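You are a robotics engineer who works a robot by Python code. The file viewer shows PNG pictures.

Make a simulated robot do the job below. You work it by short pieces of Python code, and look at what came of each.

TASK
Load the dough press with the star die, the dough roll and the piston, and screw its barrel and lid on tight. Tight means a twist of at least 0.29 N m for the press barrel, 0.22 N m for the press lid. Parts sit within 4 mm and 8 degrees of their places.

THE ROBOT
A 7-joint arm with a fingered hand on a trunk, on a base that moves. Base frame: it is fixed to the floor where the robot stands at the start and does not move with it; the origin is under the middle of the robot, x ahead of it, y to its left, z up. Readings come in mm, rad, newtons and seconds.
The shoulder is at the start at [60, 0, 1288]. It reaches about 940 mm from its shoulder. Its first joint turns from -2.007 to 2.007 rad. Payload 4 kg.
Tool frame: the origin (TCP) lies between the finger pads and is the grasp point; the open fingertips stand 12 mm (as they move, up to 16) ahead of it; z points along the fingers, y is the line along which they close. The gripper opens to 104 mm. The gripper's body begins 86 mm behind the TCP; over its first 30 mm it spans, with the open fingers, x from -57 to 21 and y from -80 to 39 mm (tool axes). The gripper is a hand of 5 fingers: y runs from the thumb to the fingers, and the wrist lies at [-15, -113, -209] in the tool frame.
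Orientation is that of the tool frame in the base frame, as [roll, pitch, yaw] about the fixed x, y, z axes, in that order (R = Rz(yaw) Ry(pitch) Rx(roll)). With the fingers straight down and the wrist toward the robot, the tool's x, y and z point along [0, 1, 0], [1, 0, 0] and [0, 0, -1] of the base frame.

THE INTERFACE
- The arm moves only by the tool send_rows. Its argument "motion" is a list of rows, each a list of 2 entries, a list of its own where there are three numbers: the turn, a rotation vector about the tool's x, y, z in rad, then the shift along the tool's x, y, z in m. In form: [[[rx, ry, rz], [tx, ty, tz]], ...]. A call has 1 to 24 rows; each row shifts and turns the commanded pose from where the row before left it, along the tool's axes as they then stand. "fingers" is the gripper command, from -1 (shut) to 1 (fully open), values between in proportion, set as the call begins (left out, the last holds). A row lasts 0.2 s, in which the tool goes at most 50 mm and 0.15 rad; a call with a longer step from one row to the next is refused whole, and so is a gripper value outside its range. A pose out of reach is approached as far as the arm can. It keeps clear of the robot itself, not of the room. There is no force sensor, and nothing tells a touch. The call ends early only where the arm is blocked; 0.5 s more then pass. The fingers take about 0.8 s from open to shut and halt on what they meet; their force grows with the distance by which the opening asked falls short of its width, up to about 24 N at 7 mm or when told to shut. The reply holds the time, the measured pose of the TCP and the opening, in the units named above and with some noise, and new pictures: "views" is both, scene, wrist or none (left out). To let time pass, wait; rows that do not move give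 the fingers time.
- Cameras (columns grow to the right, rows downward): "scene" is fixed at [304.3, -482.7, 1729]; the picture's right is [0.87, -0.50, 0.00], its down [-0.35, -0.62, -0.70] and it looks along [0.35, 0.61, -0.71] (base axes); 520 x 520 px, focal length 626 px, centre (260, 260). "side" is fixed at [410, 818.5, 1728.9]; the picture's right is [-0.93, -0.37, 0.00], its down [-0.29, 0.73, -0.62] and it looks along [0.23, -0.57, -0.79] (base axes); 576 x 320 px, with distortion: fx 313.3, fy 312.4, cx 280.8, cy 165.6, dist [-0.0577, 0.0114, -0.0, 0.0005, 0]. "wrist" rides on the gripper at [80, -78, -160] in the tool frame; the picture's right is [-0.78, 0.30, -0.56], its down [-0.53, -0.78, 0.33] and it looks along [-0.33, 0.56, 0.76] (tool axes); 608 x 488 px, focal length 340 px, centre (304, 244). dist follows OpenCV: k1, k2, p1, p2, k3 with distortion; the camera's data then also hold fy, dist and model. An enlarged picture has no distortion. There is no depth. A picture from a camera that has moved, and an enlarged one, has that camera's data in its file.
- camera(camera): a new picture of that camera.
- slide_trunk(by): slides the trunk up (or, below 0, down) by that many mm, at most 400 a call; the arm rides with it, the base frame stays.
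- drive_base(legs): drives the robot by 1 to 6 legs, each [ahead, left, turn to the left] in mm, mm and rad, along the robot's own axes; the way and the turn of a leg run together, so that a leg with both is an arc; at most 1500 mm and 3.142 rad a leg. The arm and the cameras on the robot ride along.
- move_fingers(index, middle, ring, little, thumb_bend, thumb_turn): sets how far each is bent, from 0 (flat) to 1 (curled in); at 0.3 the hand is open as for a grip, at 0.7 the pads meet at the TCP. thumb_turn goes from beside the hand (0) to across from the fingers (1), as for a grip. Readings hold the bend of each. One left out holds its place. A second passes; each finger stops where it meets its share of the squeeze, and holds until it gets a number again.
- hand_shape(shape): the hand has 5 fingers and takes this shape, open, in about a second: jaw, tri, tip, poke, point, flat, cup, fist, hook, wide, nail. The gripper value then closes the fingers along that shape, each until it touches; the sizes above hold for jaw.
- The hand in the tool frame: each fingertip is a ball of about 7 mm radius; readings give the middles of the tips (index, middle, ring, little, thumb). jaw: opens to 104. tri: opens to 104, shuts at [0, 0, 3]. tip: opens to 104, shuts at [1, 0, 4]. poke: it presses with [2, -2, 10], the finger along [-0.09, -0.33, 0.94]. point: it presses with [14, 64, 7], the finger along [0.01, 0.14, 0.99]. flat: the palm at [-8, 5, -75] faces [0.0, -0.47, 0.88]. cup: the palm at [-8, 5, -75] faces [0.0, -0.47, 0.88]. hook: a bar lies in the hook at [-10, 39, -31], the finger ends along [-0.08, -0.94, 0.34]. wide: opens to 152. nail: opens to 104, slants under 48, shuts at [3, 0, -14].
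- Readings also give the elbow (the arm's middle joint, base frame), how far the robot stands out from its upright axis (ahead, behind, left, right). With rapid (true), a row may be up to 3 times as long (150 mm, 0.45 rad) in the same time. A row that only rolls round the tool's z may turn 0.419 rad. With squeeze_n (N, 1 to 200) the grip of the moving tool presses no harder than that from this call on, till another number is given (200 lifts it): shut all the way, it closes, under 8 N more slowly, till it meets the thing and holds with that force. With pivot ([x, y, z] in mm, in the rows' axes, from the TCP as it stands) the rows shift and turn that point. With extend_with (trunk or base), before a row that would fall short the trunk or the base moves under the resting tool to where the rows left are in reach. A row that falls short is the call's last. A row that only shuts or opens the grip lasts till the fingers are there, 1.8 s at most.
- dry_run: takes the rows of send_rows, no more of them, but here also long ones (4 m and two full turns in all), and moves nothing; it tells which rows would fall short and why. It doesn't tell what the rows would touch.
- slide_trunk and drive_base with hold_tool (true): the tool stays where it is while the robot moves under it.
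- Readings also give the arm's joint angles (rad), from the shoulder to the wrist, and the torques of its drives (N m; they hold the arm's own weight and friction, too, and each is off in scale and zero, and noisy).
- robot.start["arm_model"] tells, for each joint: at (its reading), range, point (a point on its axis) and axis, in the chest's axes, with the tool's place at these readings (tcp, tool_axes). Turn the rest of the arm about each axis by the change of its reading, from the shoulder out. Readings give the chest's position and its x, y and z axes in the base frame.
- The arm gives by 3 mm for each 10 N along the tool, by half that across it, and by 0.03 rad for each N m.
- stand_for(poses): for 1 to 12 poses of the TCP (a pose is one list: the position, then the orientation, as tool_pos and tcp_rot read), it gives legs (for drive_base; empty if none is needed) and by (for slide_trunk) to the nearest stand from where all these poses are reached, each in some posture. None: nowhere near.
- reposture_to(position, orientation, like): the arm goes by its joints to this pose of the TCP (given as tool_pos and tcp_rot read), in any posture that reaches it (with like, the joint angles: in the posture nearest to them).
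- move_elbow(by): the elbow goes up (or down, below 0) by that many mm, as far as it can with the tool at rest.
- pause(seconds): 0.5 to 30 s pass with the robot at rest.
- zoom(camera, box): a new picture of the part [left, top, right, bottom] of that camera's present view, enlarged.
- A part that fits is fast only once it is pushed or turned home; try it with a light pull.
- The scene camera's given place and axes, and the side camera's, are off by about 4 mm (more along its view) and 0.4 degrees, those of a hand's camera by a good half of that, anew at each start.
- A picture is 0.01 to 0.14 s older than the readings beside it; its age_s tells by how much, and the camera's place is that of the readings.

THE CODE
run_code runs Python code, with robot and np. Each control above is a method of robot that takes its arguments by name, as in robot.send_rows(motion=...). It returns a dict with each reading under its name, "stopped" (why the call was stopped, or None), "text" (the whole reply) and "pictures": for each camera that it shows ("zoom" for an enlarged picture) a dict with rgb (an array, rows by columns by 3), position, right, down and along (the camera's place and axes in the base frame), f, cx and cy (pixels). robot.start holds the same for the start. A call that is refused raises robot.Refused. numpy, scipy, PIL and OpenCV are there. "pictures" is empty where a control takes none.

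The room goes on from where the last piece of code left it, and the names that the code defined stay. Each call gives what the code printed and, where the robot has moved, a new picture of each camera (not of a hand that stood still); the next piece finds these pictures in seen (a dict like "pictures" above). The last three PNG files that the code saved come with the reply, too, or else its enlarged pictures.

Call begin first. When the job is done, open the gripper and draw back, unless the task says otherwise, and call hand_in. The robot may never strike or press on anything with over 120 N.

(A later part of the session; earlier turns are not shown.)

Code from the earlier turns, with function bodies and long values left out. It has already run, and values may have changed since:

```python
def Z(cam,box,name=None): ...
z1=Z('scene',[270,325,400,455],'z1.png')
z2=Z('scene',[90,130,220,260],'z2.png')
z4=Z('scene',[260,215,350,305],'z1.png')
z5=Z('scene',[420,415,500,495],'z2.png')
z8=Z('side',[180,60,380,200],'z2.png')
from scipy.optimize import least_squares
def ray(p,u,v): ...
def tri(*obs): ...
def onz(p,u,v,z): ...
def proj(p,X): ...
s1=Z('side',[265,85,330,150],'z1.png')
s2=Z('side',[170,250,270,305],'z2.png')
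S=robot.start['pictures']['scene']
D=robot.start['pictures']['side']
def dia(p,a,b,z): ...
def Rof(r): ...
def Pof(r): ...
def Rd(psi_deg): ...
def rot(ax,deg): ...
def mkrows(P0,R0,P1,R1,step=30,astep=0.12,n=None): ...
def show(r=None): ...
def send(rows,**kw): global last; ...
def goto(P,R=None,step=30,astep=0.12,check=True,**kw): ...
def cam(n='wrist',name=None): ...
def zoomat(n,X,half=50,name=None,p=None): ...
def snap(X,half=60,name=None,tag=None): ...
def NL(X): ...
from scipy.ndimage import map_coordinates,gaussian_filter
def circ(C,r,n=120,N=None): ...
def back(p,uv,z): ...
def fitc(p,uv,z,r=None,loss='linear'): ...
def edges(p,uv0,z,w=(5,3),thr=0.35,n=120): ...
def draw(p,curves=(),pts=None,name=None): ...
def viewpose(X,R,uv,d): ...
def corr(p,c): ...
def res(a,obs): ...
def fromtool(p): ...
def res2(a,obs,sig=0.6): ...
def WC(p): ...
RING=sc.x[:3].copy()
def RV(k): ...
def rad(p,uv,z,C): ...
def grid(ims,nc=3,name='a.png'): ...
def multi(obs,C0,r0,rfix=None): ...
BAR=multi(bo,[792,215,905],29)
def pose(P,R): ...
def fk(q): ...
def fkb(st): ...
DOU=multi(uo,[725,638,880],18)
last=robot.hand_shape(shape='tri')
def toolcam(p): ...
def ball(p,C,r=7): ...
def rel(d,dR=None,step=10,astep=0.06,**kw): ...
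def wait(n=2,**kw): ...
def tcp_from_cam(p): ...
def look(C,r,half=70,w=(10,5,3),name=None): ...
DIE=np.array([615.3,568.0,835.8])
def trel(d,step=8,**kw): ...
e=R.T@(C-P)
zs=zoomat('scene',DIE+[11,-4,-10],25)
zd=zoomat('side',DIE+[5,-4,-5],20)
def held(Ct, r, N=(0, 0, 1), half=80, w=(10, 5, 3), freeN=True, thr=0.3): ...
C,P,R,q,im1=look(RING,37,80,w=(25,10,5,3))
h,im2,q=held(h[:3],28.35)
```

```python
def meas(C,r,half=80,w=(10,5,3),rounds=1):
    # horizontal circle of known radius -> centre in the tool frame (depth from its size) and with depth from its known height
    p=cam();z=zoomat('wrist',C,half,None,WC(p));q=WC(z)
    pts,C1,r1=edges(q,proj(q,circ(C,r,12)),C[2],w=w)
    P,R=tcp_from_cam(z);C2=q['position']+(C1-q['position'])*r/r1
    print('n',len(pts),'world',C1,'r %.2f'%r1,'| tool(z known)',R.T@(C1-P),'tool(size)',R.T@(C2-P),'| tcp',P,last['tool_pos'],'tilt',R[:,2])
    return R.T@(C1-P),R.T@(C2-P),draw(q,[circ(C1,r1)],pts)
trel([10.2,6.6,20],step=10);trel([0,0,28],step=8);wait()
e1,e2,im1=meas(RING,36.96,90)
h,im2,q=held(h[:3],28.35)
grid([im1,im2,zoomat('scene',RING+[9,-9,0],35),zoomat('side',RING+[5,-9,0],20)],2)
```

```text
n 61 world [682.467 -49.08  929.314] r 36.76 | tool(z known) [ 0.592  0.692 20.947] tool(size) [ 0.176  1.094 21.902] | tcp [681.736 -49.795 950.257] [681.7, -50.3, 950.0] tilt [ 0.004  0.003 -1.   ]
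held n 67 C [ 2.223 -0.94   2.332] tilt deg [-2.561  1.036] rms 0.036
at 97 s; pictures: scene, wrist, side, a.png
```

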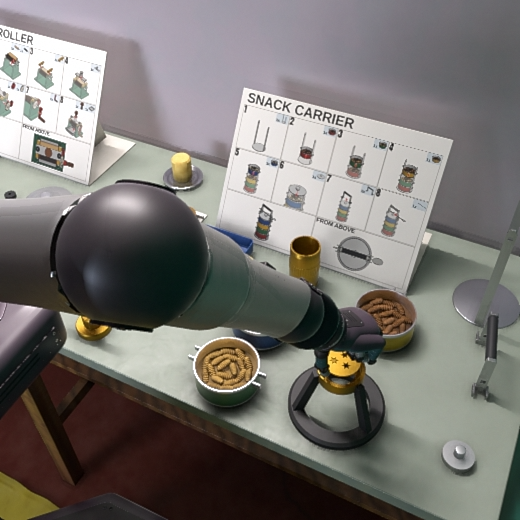

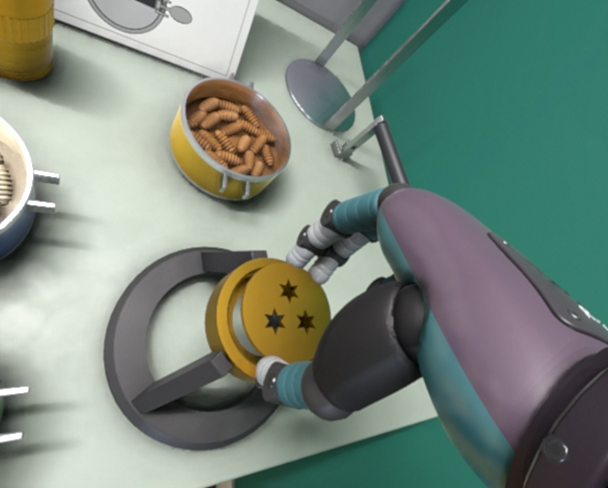

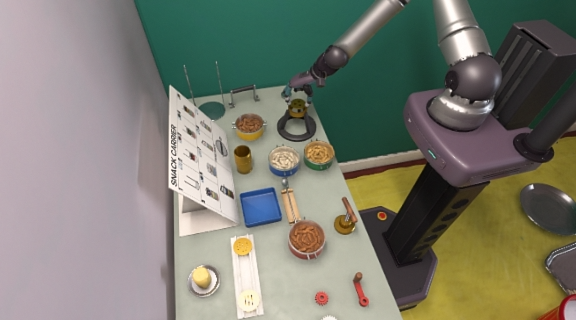

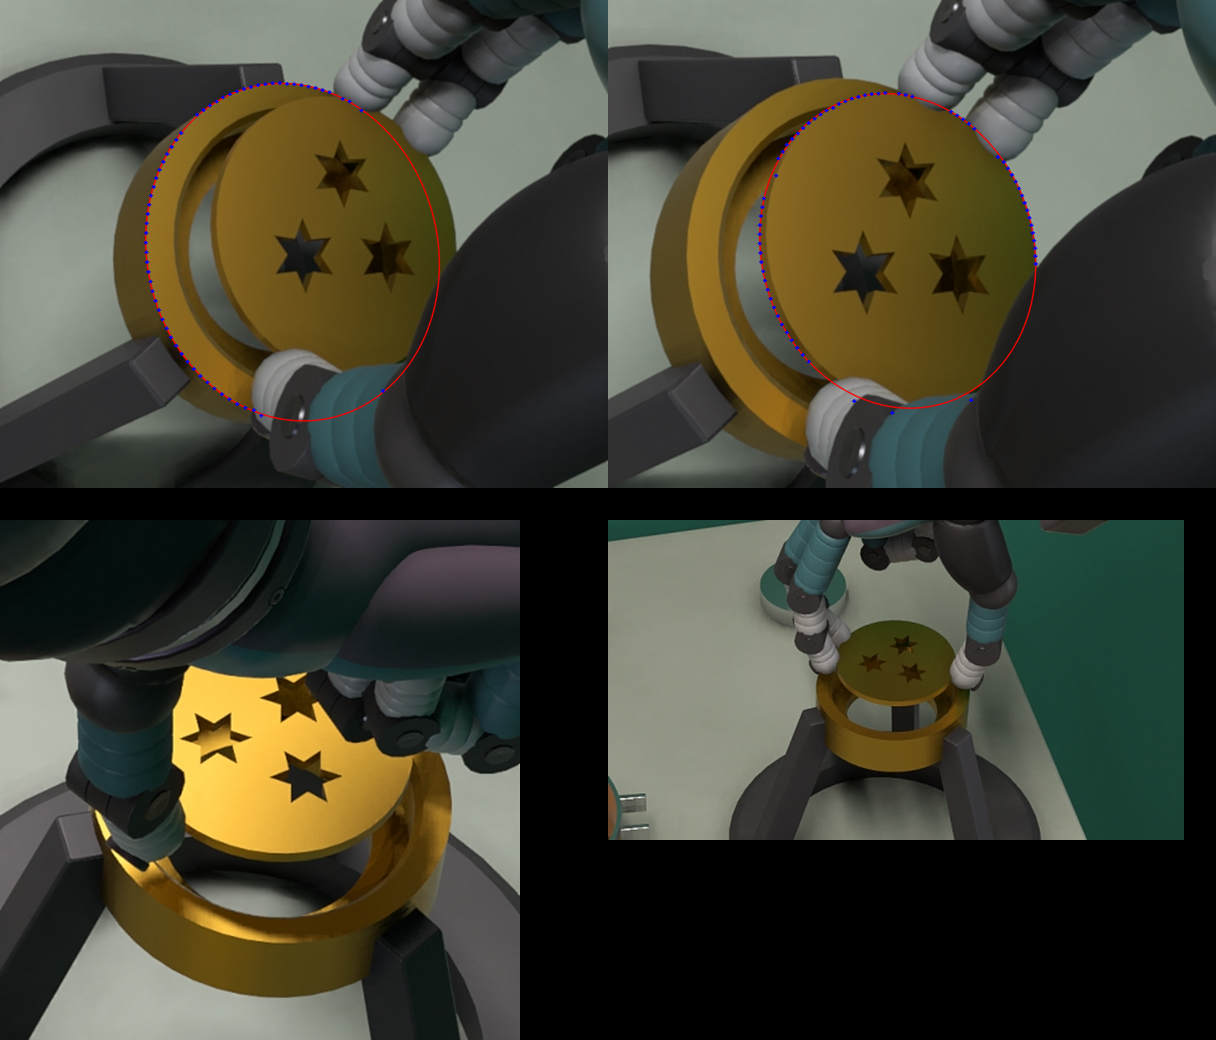

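```python
trel([-0.7,1.0,8.8],step=3);wait();show()
e1,e2,im1=meas(RING,36.96,90,w=(6,3))
z=zoomat('wrist',[0,0,5],80,None,toolcam(cam()));q=toolcam(z)
im2=draw(q,[circ([1.1,-0.1,2.7],28.35,N=[-0.022,-0.005,1])])
grid([im1,im2,zoomat('scene',RING+[9,-9,0],35),zoomat('side',RING+[5,-9,0],15)],2)
```

```text
t 98.7 pos [683.4, -50.3, 942.9] psi 5.2 z [ 0.002  0.001 -1.   ] gap 49.6 stop None 
   q [1.653, 1.18, 0.712, 1.847, -2.58, 0.244, 1.607] tau [-0.45, -17.01, 5.24, -1.37, -0.22, 0.06, 0.05]
n 72 world [680.654 -49.442 929.314] r 36.81 | tool(z known) [ 1.83  -1.151 12.774] tool(size) [ 1.526 -0.859 13.451] | tcp [681.917 -51.198 942.088] [683.4, -50.3, 942.9] tilt [ 0.003  0.003 -1.   ]
at 99 s; pictures: scene, wrist, side, a.png
```

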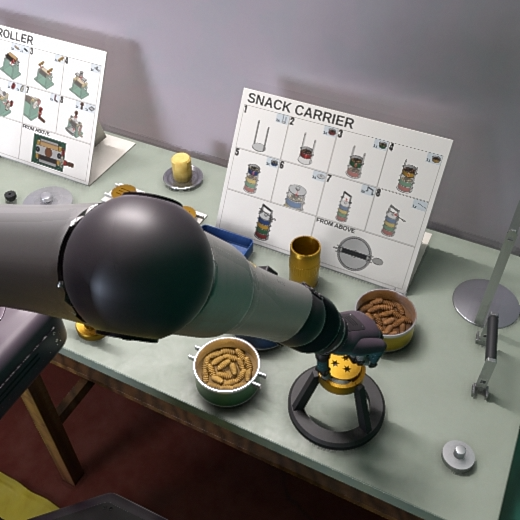

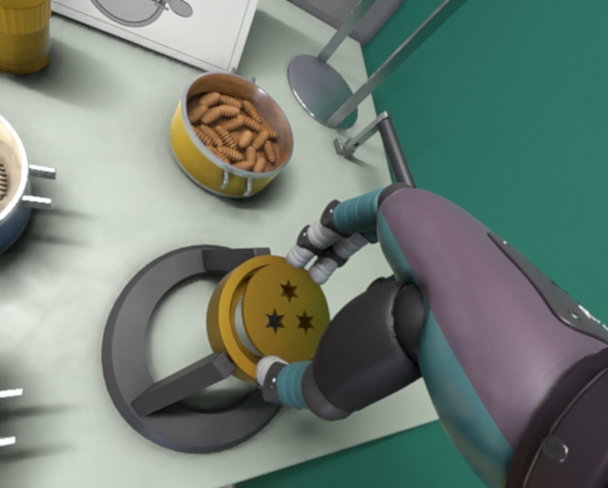

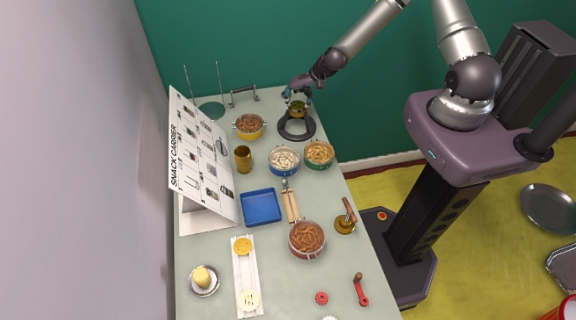

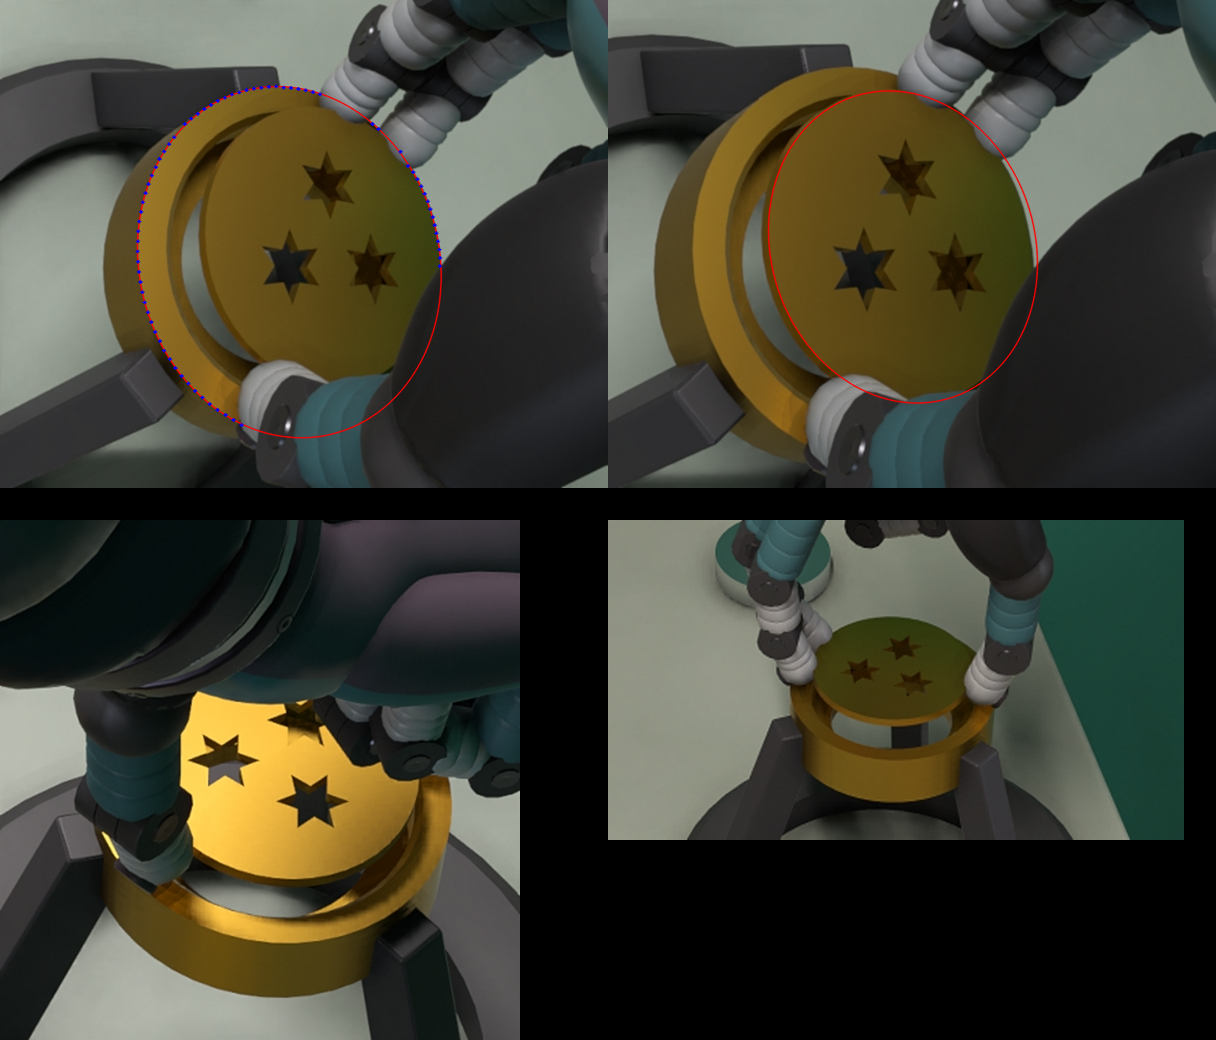

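```python
trel([0.2,-0.5,1.2]);wait()
wait(4,fingers=0.35);show()
im1=zoomat('wrist',RING,90,None,WC(cam()))
rel([0,0,50],step=10);wait()
z=zoomat('wrist',RING,80,None,WC(cam()));q=WC(z)
e1,e2,im3=meas(RING,36.96,80)
grid([im1,z,zoomat('scene',RING+[9,-9,0],35),zoomat('side',RING+[5,-9,0],15)],2)
```

```text
t 101.3 pos [682.7, -50.2, 942.4] psi 5.2 z [ 0.004  0.002 -1.   ] gap 72.4 stop None 
   q [1.656, 1.185, 0.714, 1.847, -2.583, 0.248, 1.606] tau [-0.51, -17.18, 4.99, -1.2, -0.22, 0.05, 0.04]
n 109 world [682.131 -49.388 929.314] r 36.93 | tool(z known) [ 1.072  0.522 61.589] tool(size) [ 1.01   0.582 61.766] | tcp [681.376 -50.72  990.896] [682.2, -49.1, 991.1] tilt [ 0.005  0.004 -1.   ]
at 103 s; pictures: scene, wrist, side, a.png
```

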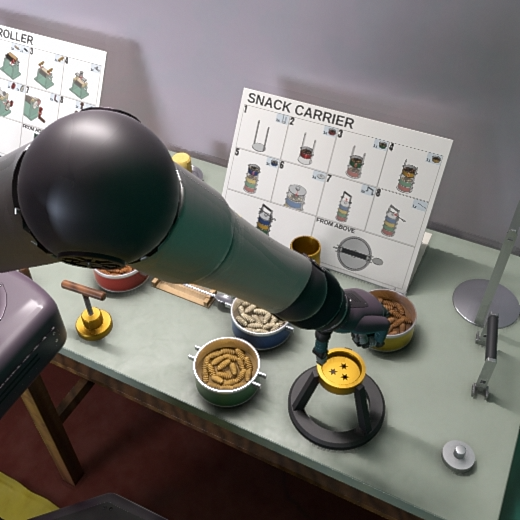

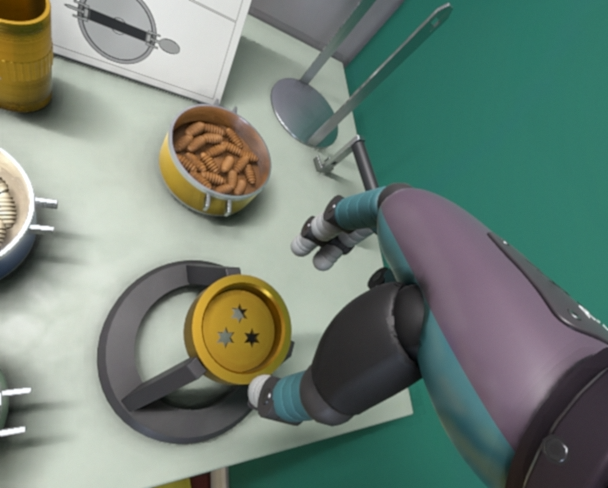

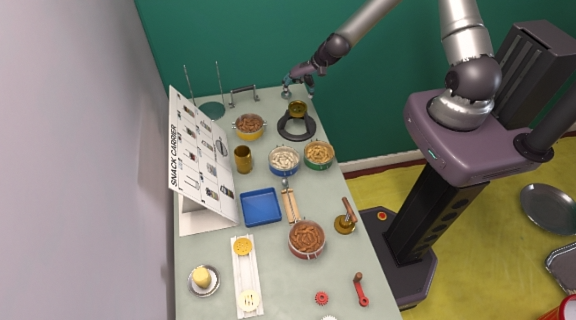

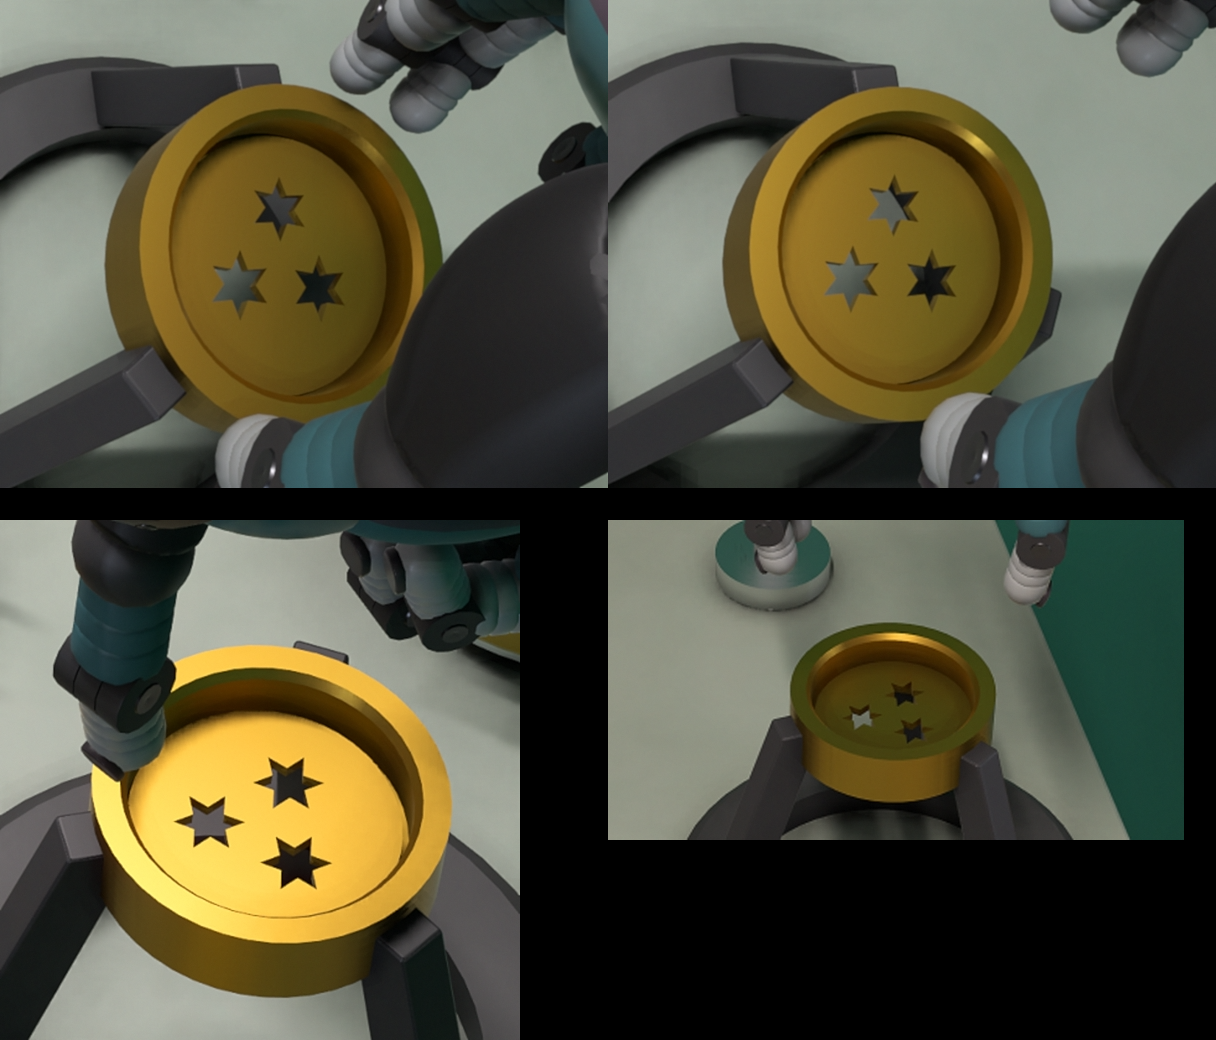

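```python
im=draw(q,[circ([682.1,-49.4,918.3],28.35)],name='a.png')
known=dict(ring=RING,bar=BAR[:3],die=DIE,dough=DOU[:3],knob=np.array([794.6,-222,842]))
so=[(z1,(286.5,171),'ring'),(z4,(263,179),'bar'),(z2,(251.5,292.5),'die'),(z2,(364,110),'dough'),(z5,(266,223),'knob')]
sd=[(s1,(289.5,106),'ring'),(z8,(203,210.5),'bar'),(s2,(436,126),'die'),(s2,(176,137),'dough'),(s1,(233,31),'knob')]
def camfit(obs):
    def f(c): return np.r_[np.concatenate([(proj(corr(p,c),known[k])[0]-uv)/p['f']*1000/0.7 for p,uv,k in obs]),c[:3]/[4,4,8],c[3:]/0.007]
    s=least_squares(f,np.zeros(6));print(s.x,s.fun);return s.x
scc=camfit(so);sdc=camfit(sd)
SC=lambda p:corr(p,scc);SD=lambda p:corr(p,sdc)
def zs(X,half=35): return SC(zoomat('scene',X,half,None,SC(S)))
def zd(X,half=20): return SD(zoomat('side',X,half,None,SD(D)))
for a in [-40,-60,-80,60,90,120,150]:
    t=robot.dry_run(motion=mkrows(Pof(last),Rof(last),[682,-49,1000],Rd(a),n=24))['text'];print(a,t[:300].split('fingertips')[0])
```

```text
[-6.629 -8.028 -3.245 -0.004 -0.008  0.003] [-0.945 -2.488 -0.034  0.123 -0.027  0.101  0.086  0.681  0.647  1.511 -1.657 -2.007 -0.406 -0.57  -1.123  0.44 ]
[ 1.717 -0.062  1.16  -0.002  0.    -0.001] [ 0.691  1.712 -1.192 -1.411  0.48  -2.389 -0.14   2.241  0.322 -0.147  0.429 -0.015  0.145 -0.326  0.019 -0.122]
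-40 every row is in reach

-60 every row is in reach

-80 every row is in reach

60 every row is in reach

90 every row is in reach

120 every row is in reach

150 every row is in reach
at 103 s; pictures: scene, wrist, side, a.png
```

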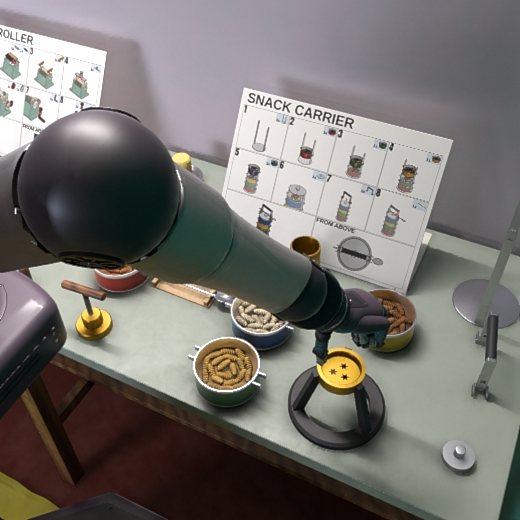

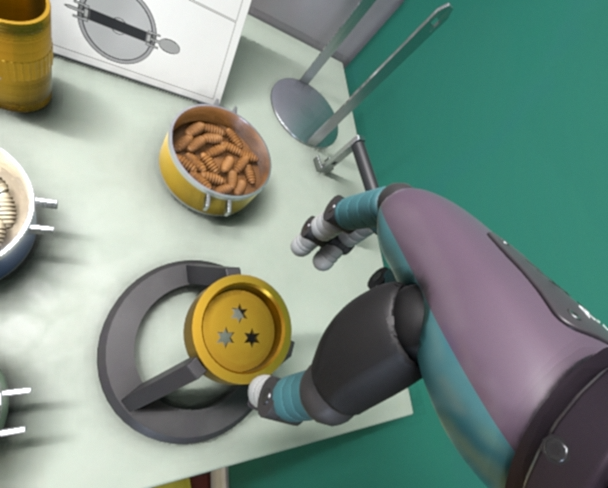

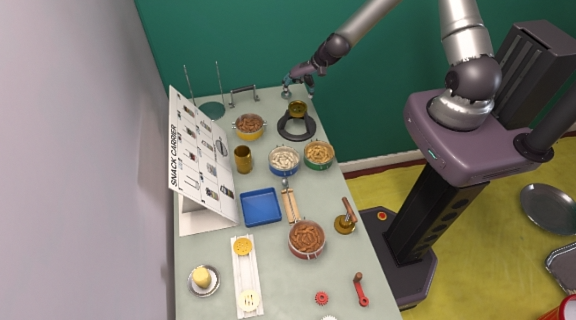

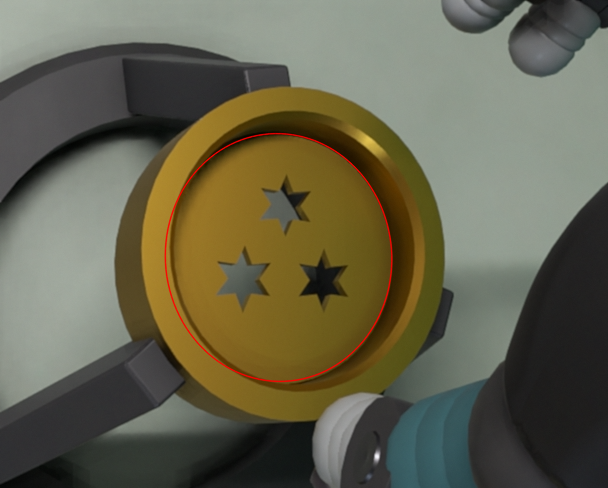

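```python
goto([720,80,1000],Rd(15),fingers=0.6)
goto([789,218.6,960],Rd(25));wait();show()
e1,e2,im1=meas(BAR[:3],28.45,80,w=(12,4,2))
grid([im1,zs(BAR[:3],50)],2)
```

```text
t 107.2 pos [787.6, 220.3, 957.5] psi 25.3 z [-0.007 -0.    -1.   ] gap 84.1 stop None 
   q [0.833, 1.107, 0.478, 1.566, -2.108, 0.115, 1.52] tau [0.11, -19.37, 3.84, -3.56, -0.17, 0.06, 0.04]
n 63 world [789.53  218.542 911.959] r 27.46 | tool(z known) [-2.126  2.828 45.344] tool(size) [-5.041  5.63  52.696] | tcp [786.193 219.265 957.313] [787.6, 220.3, 957.5] tilt [-0.003 -0.    -1.   ]
at 107 s; pictures: scene, wrist, side, a.png
```

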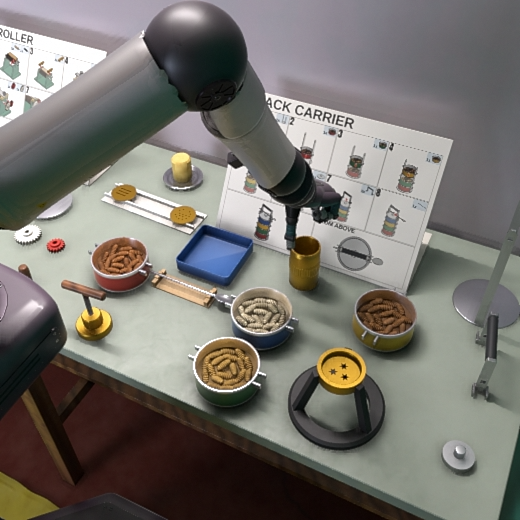

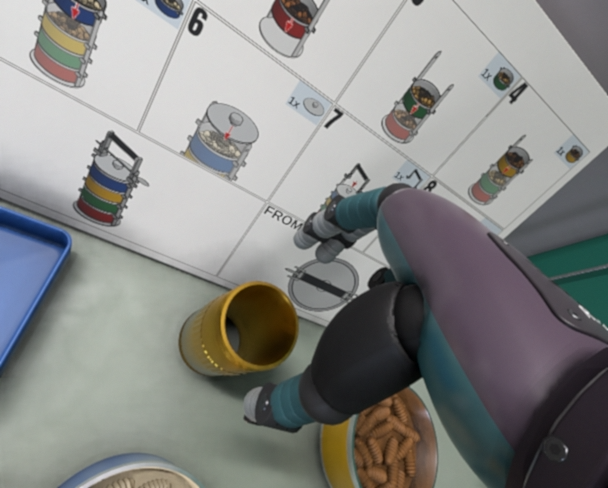

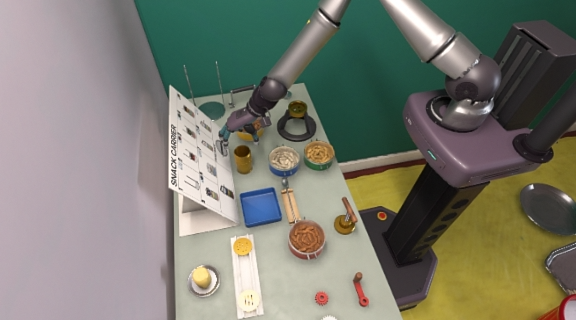

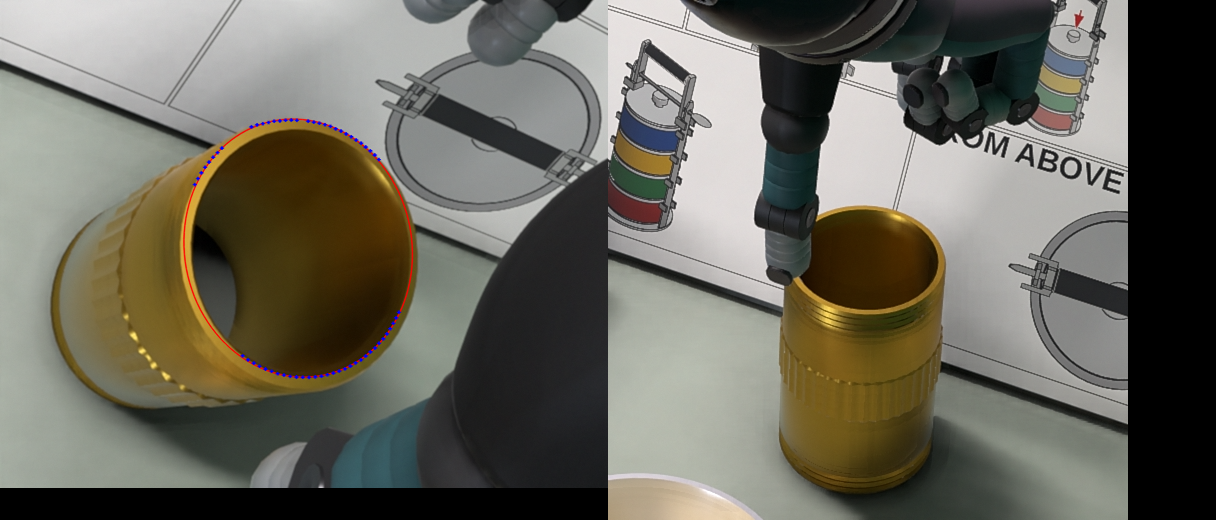

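```python
from scipy.optimize import minimize
def gradim(p,s):
    im=np.sqrt(p['rgb'].astype(float))*16
    gx=gaussian_filter(im,(1,1,0),order=(0,1,0));gy=gaussian_filter(im,(1,1,0),order=(1,0,0))
    g=np.sqrt((gx**2+gy**2).sum(2));g=np.minimum(g,10)
    return gaussian_filter(g,s)
def score(p,g,C,circs,N=None):
    t=0
    n=np.array([0,0,1.]) if N is None else np.array(N)/np.linalg.norm(N)
    for dz,r in circs:
        uv=proj(p,circ(np.array(C)+n*dz,r,150,N))-0.5;t+=map_coordinates(g,[uv[:,1],uv[:,0]],order=1,mode='constant').mean()
    return t
def fitm(p,C,circs,rng=4,freez=False):
    C=np.array(C,float);g=gradim(p,1.5);best=max(((score(p,g,C+[dx,dy,0],circs),dx,dy) for dx in np.arange(-rng,rng+.1,0.5) for dy in np.arange(-rng,rng+.1,0.5)))
    C=C+[best[1],best[2],0];g=gradim(p,0.7)
    s=minimize(lambda a:-score(p,g,C+[a[0],a[1],0],circs),[0,0],method='Nelder-Mead',options=dict(initial_simplex=[[0,0],[.3,0],[0,.3]],xatol=.01));C1=C+[*s.x,0]
    v=(C1-p['position'])/np.linalg.norm(C1-p['position'])
    s=minimize(lambda a:-score(p,g,C1+[a[0],a[1],0]+v*a[2],circs),[0,0,0],method='Nelder-Mead',options=dict(initial_simplex=[[0,0,0],[.3,0,0],[0,.3,0],[0,0,2]],xatol=.01));C2=C1+[s.x[0],s.x[1],0]+v*s.x[2]
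    return C1,C2,-s.fun
def meas2(C,circs,half=80,rng=4):
    p=cam();z=zoomat('wrist',C,half,None,WC(p));q=WC(z);C1,C2,sc_=fitm(q,C,circs,rng);P,R=tcp_from_cam(z)
    print('world',C1,C2,'score %.1f'%sc_,'| tool(z known)',R.T@(C1-P),'tool(size)',R.T@(C2-P),'| tcp',P,last['tool_pos'],'tilt',R[:,2])
    return R.T@(C1-P),R.T@(C2-P),draw(q,[circ(C2+[0,0,dz],r) for dz,r in circs]),q
BC=[(0,28.4),(0,25.9)]
e1,e2,im1,q=meas2(BAR[:3],BC)
im2=draw(q,[circ([789,218.3,816],28.4)])
grid([im1,im2],2)
```

```text
world [788.935 217.323 911.959] [788.185 217.704 913.726] score 18.7 | tool(z known) [-2.974  1.769 45.346] tool(size) [-2.308  1.25  43.581] | tcp [786.193 219.265 957.313] [787.6, 220.3, 957.5] tilt [-0.003 -0.    -1.   ]
at 107 s; pictures: a.png
```

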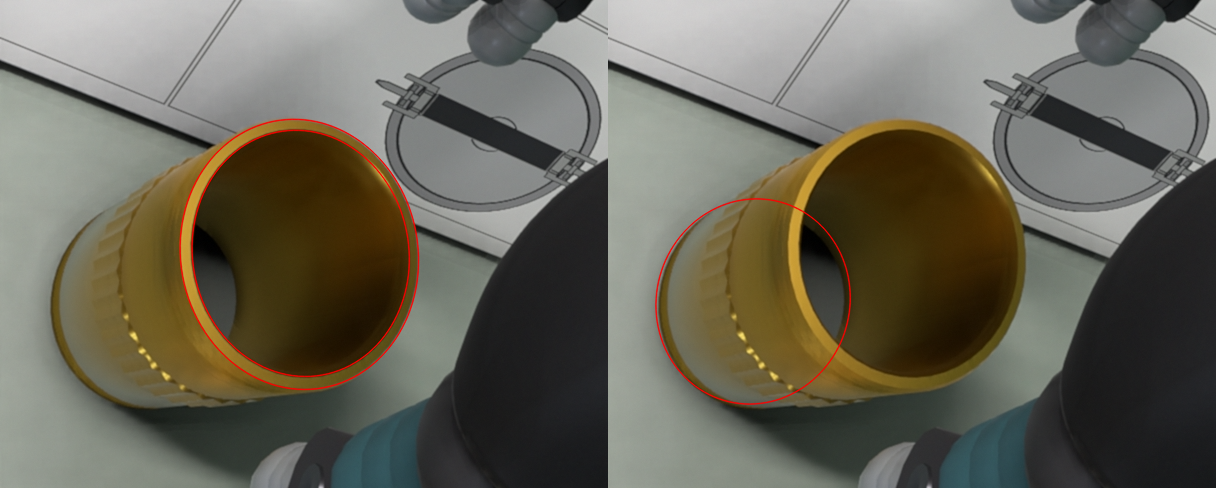

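```python
trel([-2.7,1.0,20],step=10);trel([0,0,40.5],step=8);wait();show()
e1,e2,im1,q=meas2(BAR[:3],BC,90)
wait(2,fingers=0.3)
wait(3,fingers=-1,squeeze_n=7);wait(2);wait(3,fingers=-1,squeeze_n=200);show();print(last['fingertips'])
e1,e2,im2,q=meas2(BAR[:3],BC,90)
grid([im1,im2,zs(BAR[:3],50),zd(BAR[:3],25)],2)
```

```text
t 110.5 pos [788.7, 218.0, 897.9] psi 25.3 z [-0.006  0.    -1.   ] gap 84.1 stop None 
   q [0.904, 1.312, 0.585, 1.48, -2.292, 0.206, 1.541] tau [-0.44, -20.16, 4.43, -2.71, -0.15, 0.0, 0.03]
world [787.65  218.91  911.959] [786.524 219.106 913.993] score 12.7 | tool(z known) [  0.084   0.568 -14.887] tool(size) [  0.745  -0.377 -16.915] | tcp [787.095 218.589 897.074] [788.7, 218.0, 897.9] tilt [-0.005 -0.    -1.   ]
t 115.8 pos [788.5, 217.7, 897.7] psi 25.3 z [-0.006  0.    -1.   ] gap 44.9 stop None 
   q [0.906, 1.311, 0.583, 1.48, -2.292, 0.206, 1.539] tau [-1.03, -20.94, 4.34, -2.79, -0.05, -0.21, 0.05]
[[8.7, 31.2, 4.0], [-10.1, 29.6, 4.1], [-25.2, -4.0, -65.1], [-36.5, -5.6, -69.6], [0.3, -34.1, 3.1]]
world [786.856 218.602 911.959] [785.49  218.735 914.319] score 12.8 | tool(z known) [  0.257  -0.051 -15.027] tool(size) [  0.964  -1.243 -17.379] | tcp [786.927 218.383 896.932] [788.5, 217.7, 897.7] tilt [-0.006 -0.001 -1.   ]
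at 116 s; pictures: scene, wrist, side, a.png
```

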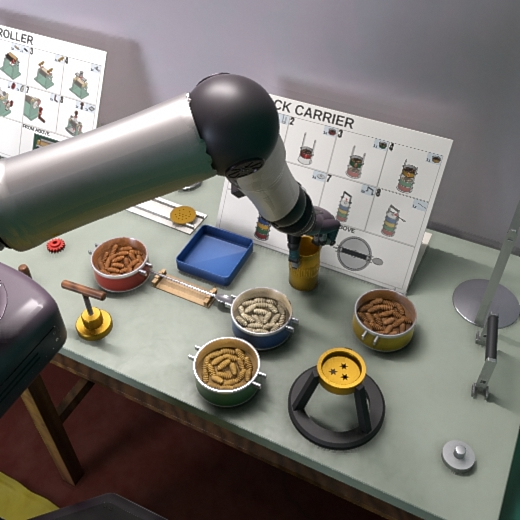

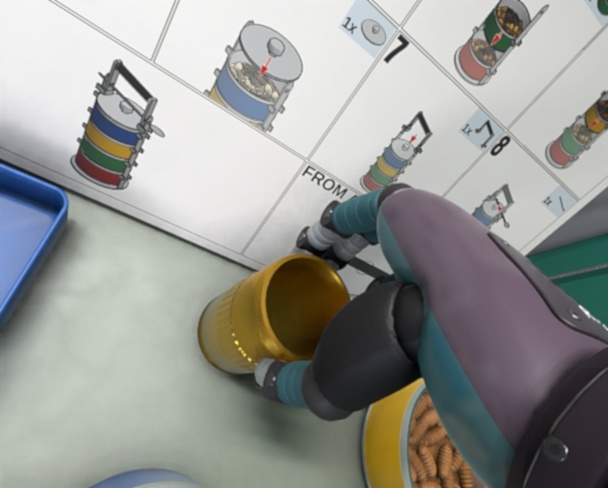

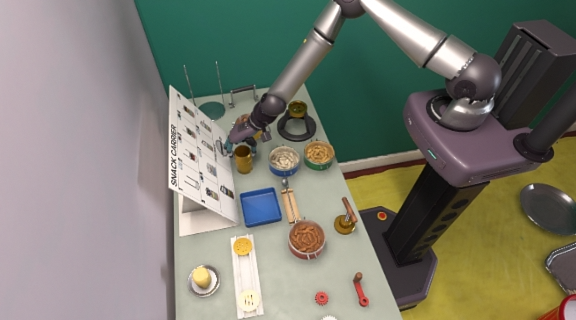

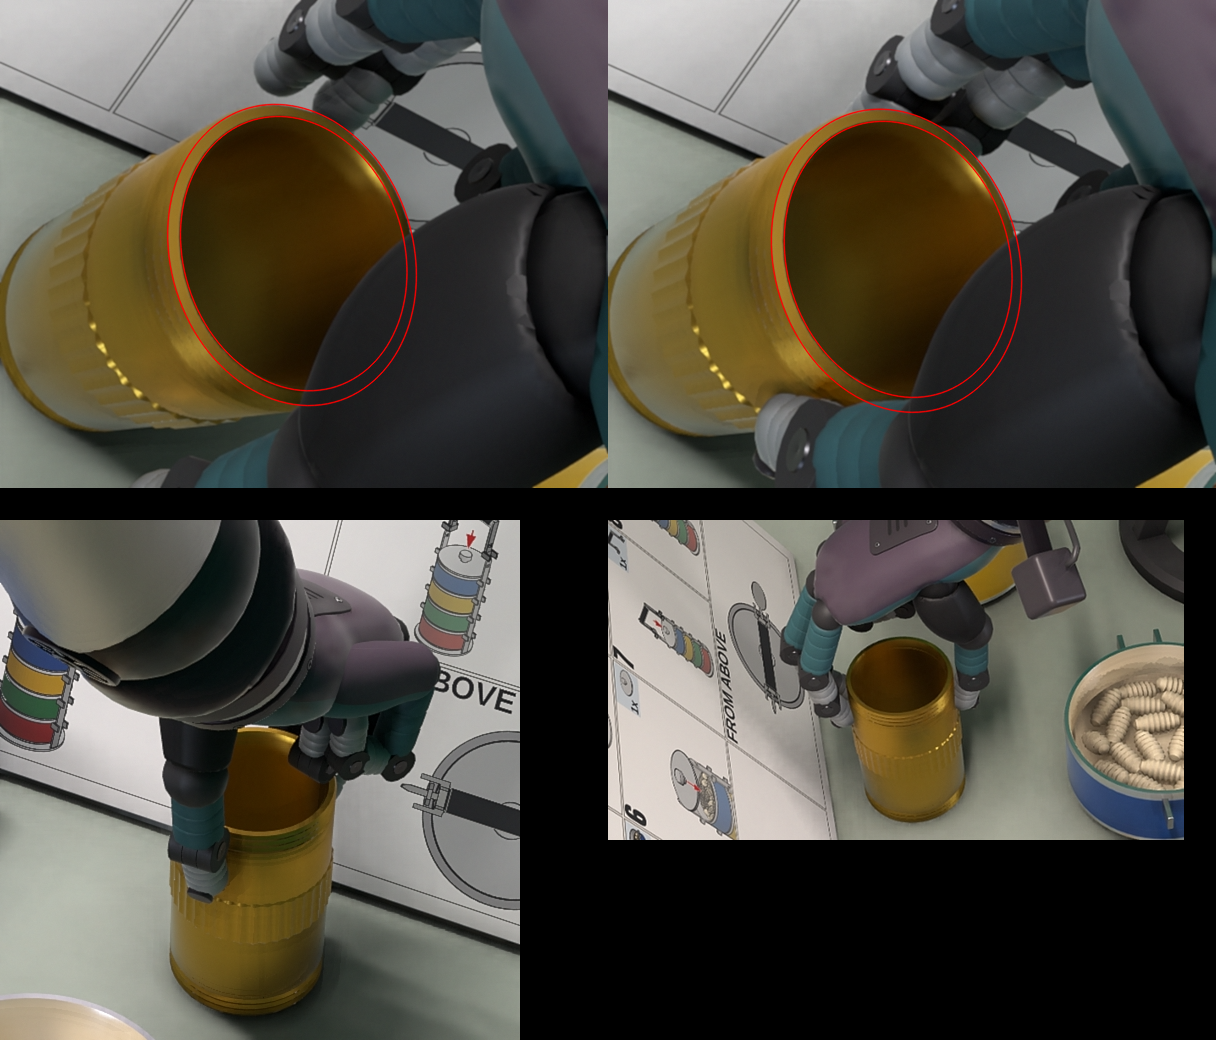

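```python
zb0=toolcam(Z('wrist',[170,230,370,390]))
rel([0,0,15],step=5);wait();rel([-15,-10,150],step=20);wait();show();print(last['fingertips'])
zb1=toolcam(Z('wrist',[170,230,370,390]))
ims=[]
for q in (zb0,zb1):
    C1,C2,s_=fitm(q,[0.5,-0.5,-16],BC);print(C1,C2,s_)
    ims.append(draw(q,[circ(C1,28.4),circ([C1[0],C1[1],81],28.4)]))
grid(ims+[zs(Pof(last)-[0,0,40],55),zd(Pof(last)-[0,0,40],30)],2)
```

```text
t 121.3 pos [774.8, 208.4, 1062.2] psi 25.3 z [-0.005 -0.001 -1.   ] gap 43.7 stop None 
   q [0.574, 0.775, 0.082, 1.674, -2.075, -0.182, 1.768] tau [-0.19, -19.91, 0.54, -6.84, 0.22, 0.12, 0.07]
[[8.7, 31.2, 4.0], [-9.7, 28.8, 4.5], [-25.2, -4.0, -65.1], [-36.6, -5.2, -70.6], [0.3, -34.1, 3.1]]
[  0.689  -0.517 -16.   ] [  1.227  -1.577 -18.001] 12.47841101282358
[  5.487  -1.858 -16.   ] [  5.319  -1.653 -15.533] 13.467689386054026
at 121 s; pictures: scene, wrist, side, a.png
```

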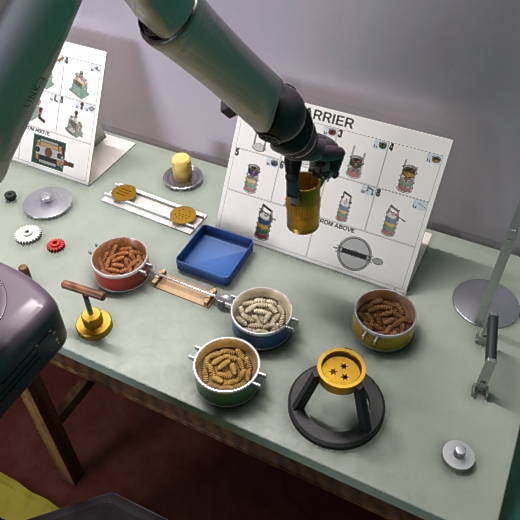

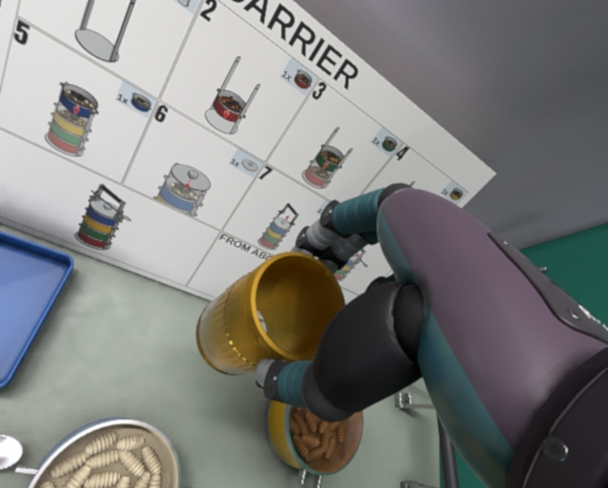

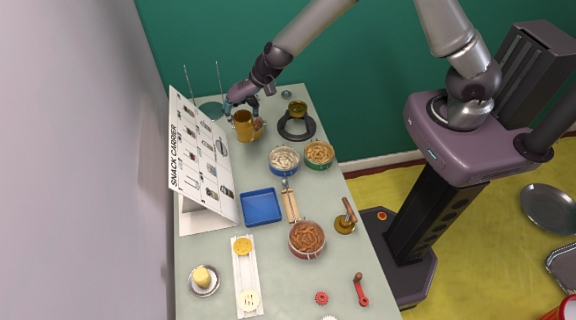

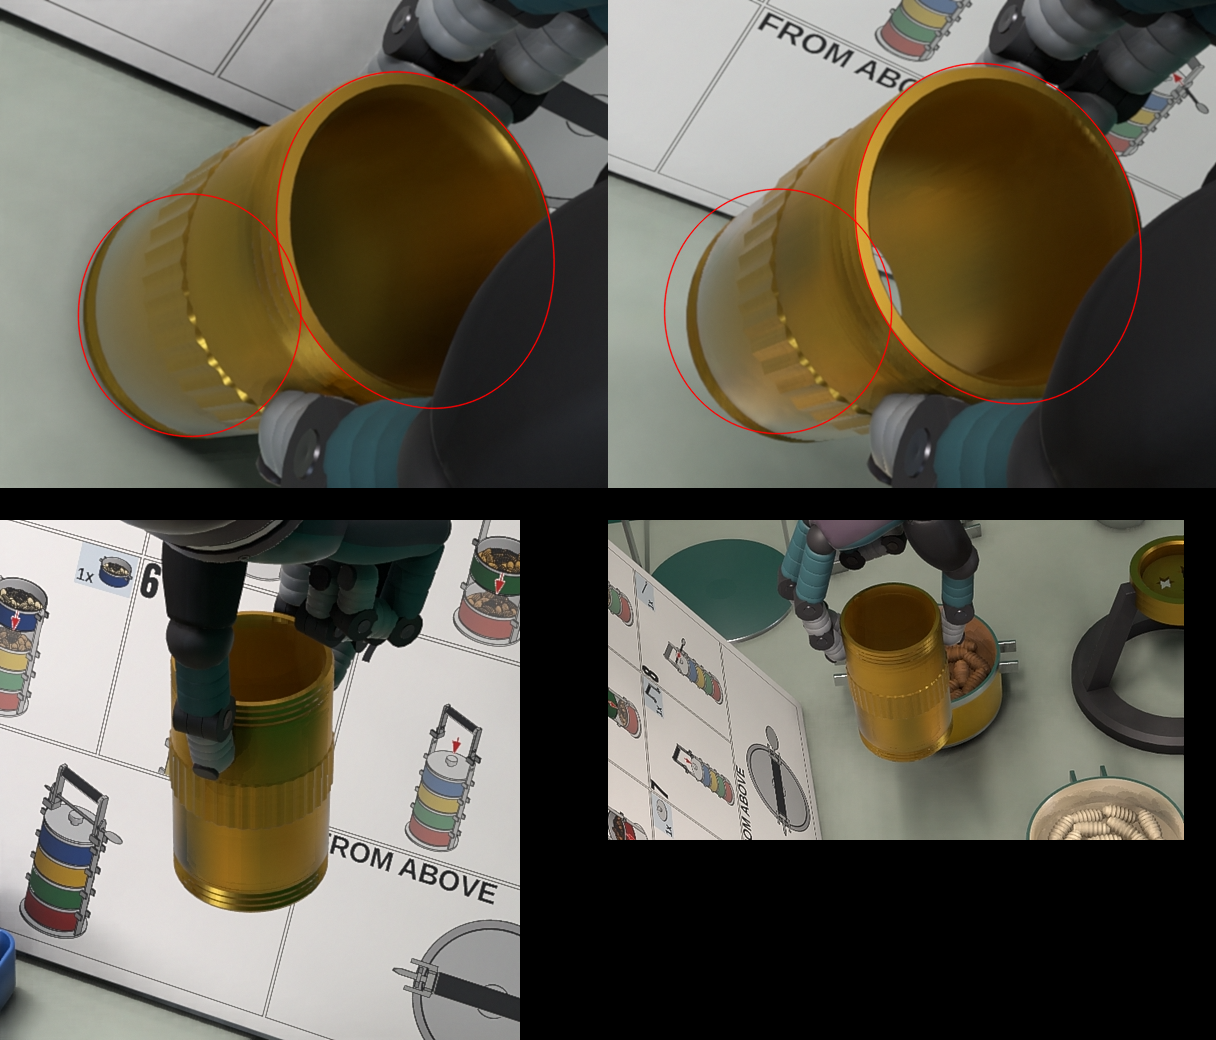

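```python
def fitaxis(q,C,circs,N=(0,0,1),L=97):
    g=gradim(q,1.2);C=np.array(C,float)
    best=max(((score(q,g,C+[dx,dy,0],circs,N),dx,dy) for dx in np.arange(-4,4.1,0.5) for dy in np.arange(-4,4.1,0.5)));C=C+[best[1],best[2],0]
    g=gradim(q,0.7);x=np.r_[C,N[0]*30,N[1]*30]
    for it in range(2):
        s=minimize(lambda a:-score(q,g,a[:3],circs,[a[3]/30,a[4]/30,1]),x,method='Nelder-Mead',options=dict(initial_simplex=np.vstack([x,x+np.eye(5)*0.6]),xatol=.01));x=s.x
    return x[:3],np.array([x[3]/30,x[4]/30,1]),-s.fun
wait(8);print(last['finger_gap'],last['fingertips'])
zb2=toolcam(Z('wrist',[170,230,370,390]))
ims=[]
for q in (zb1,zb2):
    C,N,s_=fitaxis(q,[5.4,-1.7,-16],BC,(-0.08,0,1));print(C,np.degrees(N[:2]),s_);N/=np.linalg.norm(N)
    ims.append(draw(q,[circ(C,28.4,N=N),circ(C+96*N,28.4,N=N),circ(C+96*N,25.5,N=N)]))
grid(ims,2)
```

```text
43.4 [[8.7, 31.2, 4.0], [-9.7, 28.8, 4.5], [-25.2, -4.0, -65.1], [-36.6, -5.2, -70.6], [0.6, -34.0, 3.3]]
[  4.945  -1.336 -15.103] [-2.217 -0.012] 14.15161175537331
[  5.411  -1.539 -15.222] [-2.125  0.05 ] 14.321322042714158
at 123 s; pictures: scene, wrist, side, a.png
```

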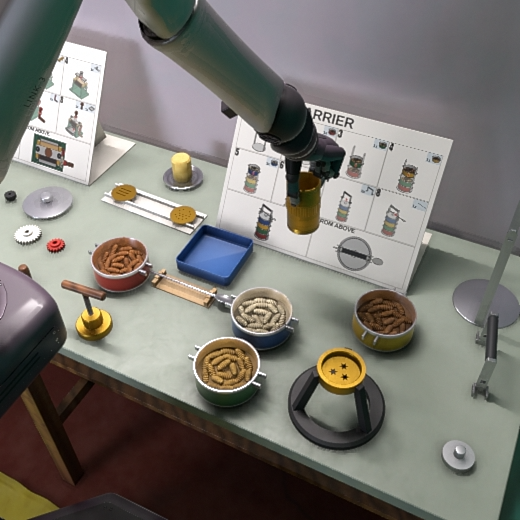

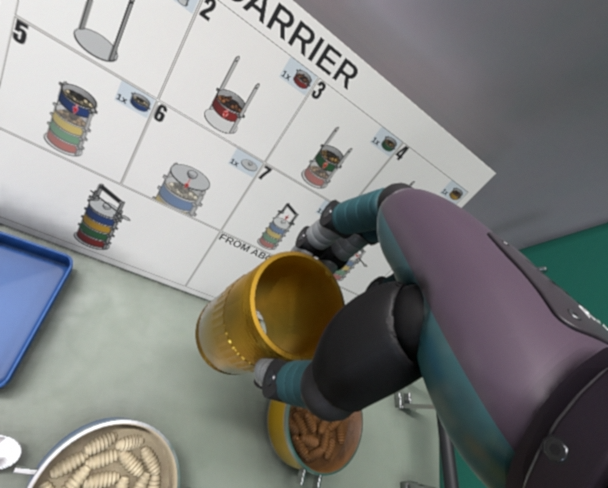

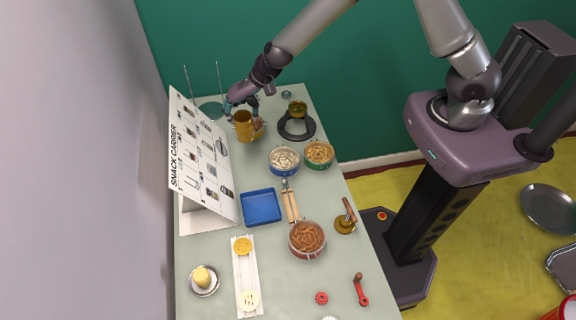

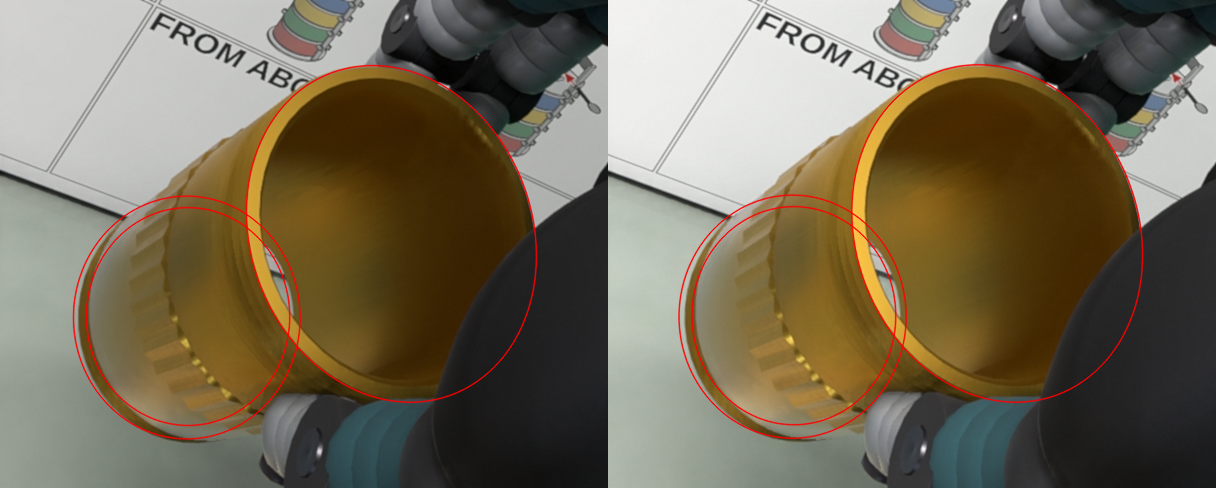

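```python
rel([15,10,-140],step=28,squeeze_n=12);rel([0,0,-23.5],step=6);wait(1);show();print(last['fingertips'])
wait(3,fingers=0.45,squeeze_n=200);show()
e1,e2,im1,q=meas2(np.array([786.5,220,913]),BC,90,rng=6)
grid([im1,zs(BAR[:3],50)],2)
```

```text
t 126.4 pos [788.3, 218.0, 899.8] psi 25.1 z [-0.004 -0.002 -1.   ] gap 47.5 stop None 
   q [0.913, 1.304, 0.6, 1.489, -2.244, 0.216, 1.487] tau [-1.74, -20.37, 5.13, -2.43, -0.06, -0.47, 0.09]
[[8.4, 30.5, 4.5], [-9.7, 28.8, 4.5], [-25.9, -5.0, -66.2], [-36.6, -5.2, -70.6], [0.4, -34.4, 3.9]]
t 128.1 pos [789.5, 220.4, 897.7] psi 25.3 z [-0.008 -0.001 -1.   ] gap 77.0 stop None 
   q [0.913, 1.307, 0.602, 1.485, -2.246, 0.216, 1.487] tau [-0.59, -20.24, 4.6, -2.73, -0.18, -0.03, 0.05]
world [783.508 221.34  913.   ] [783.126 221.387 913.637] score 13.2 | tool(z known) [  2.757  -2.169 -15.568] tool(size) [  2.963  -2.498 -16.203] | tcp [786.552 219.758 897.415] [789.5, 220.4, 897.7] tilt [-0.006 -0.001 -1.   ]
at 128 s; pictures: scene, wrist, side, a.png
```

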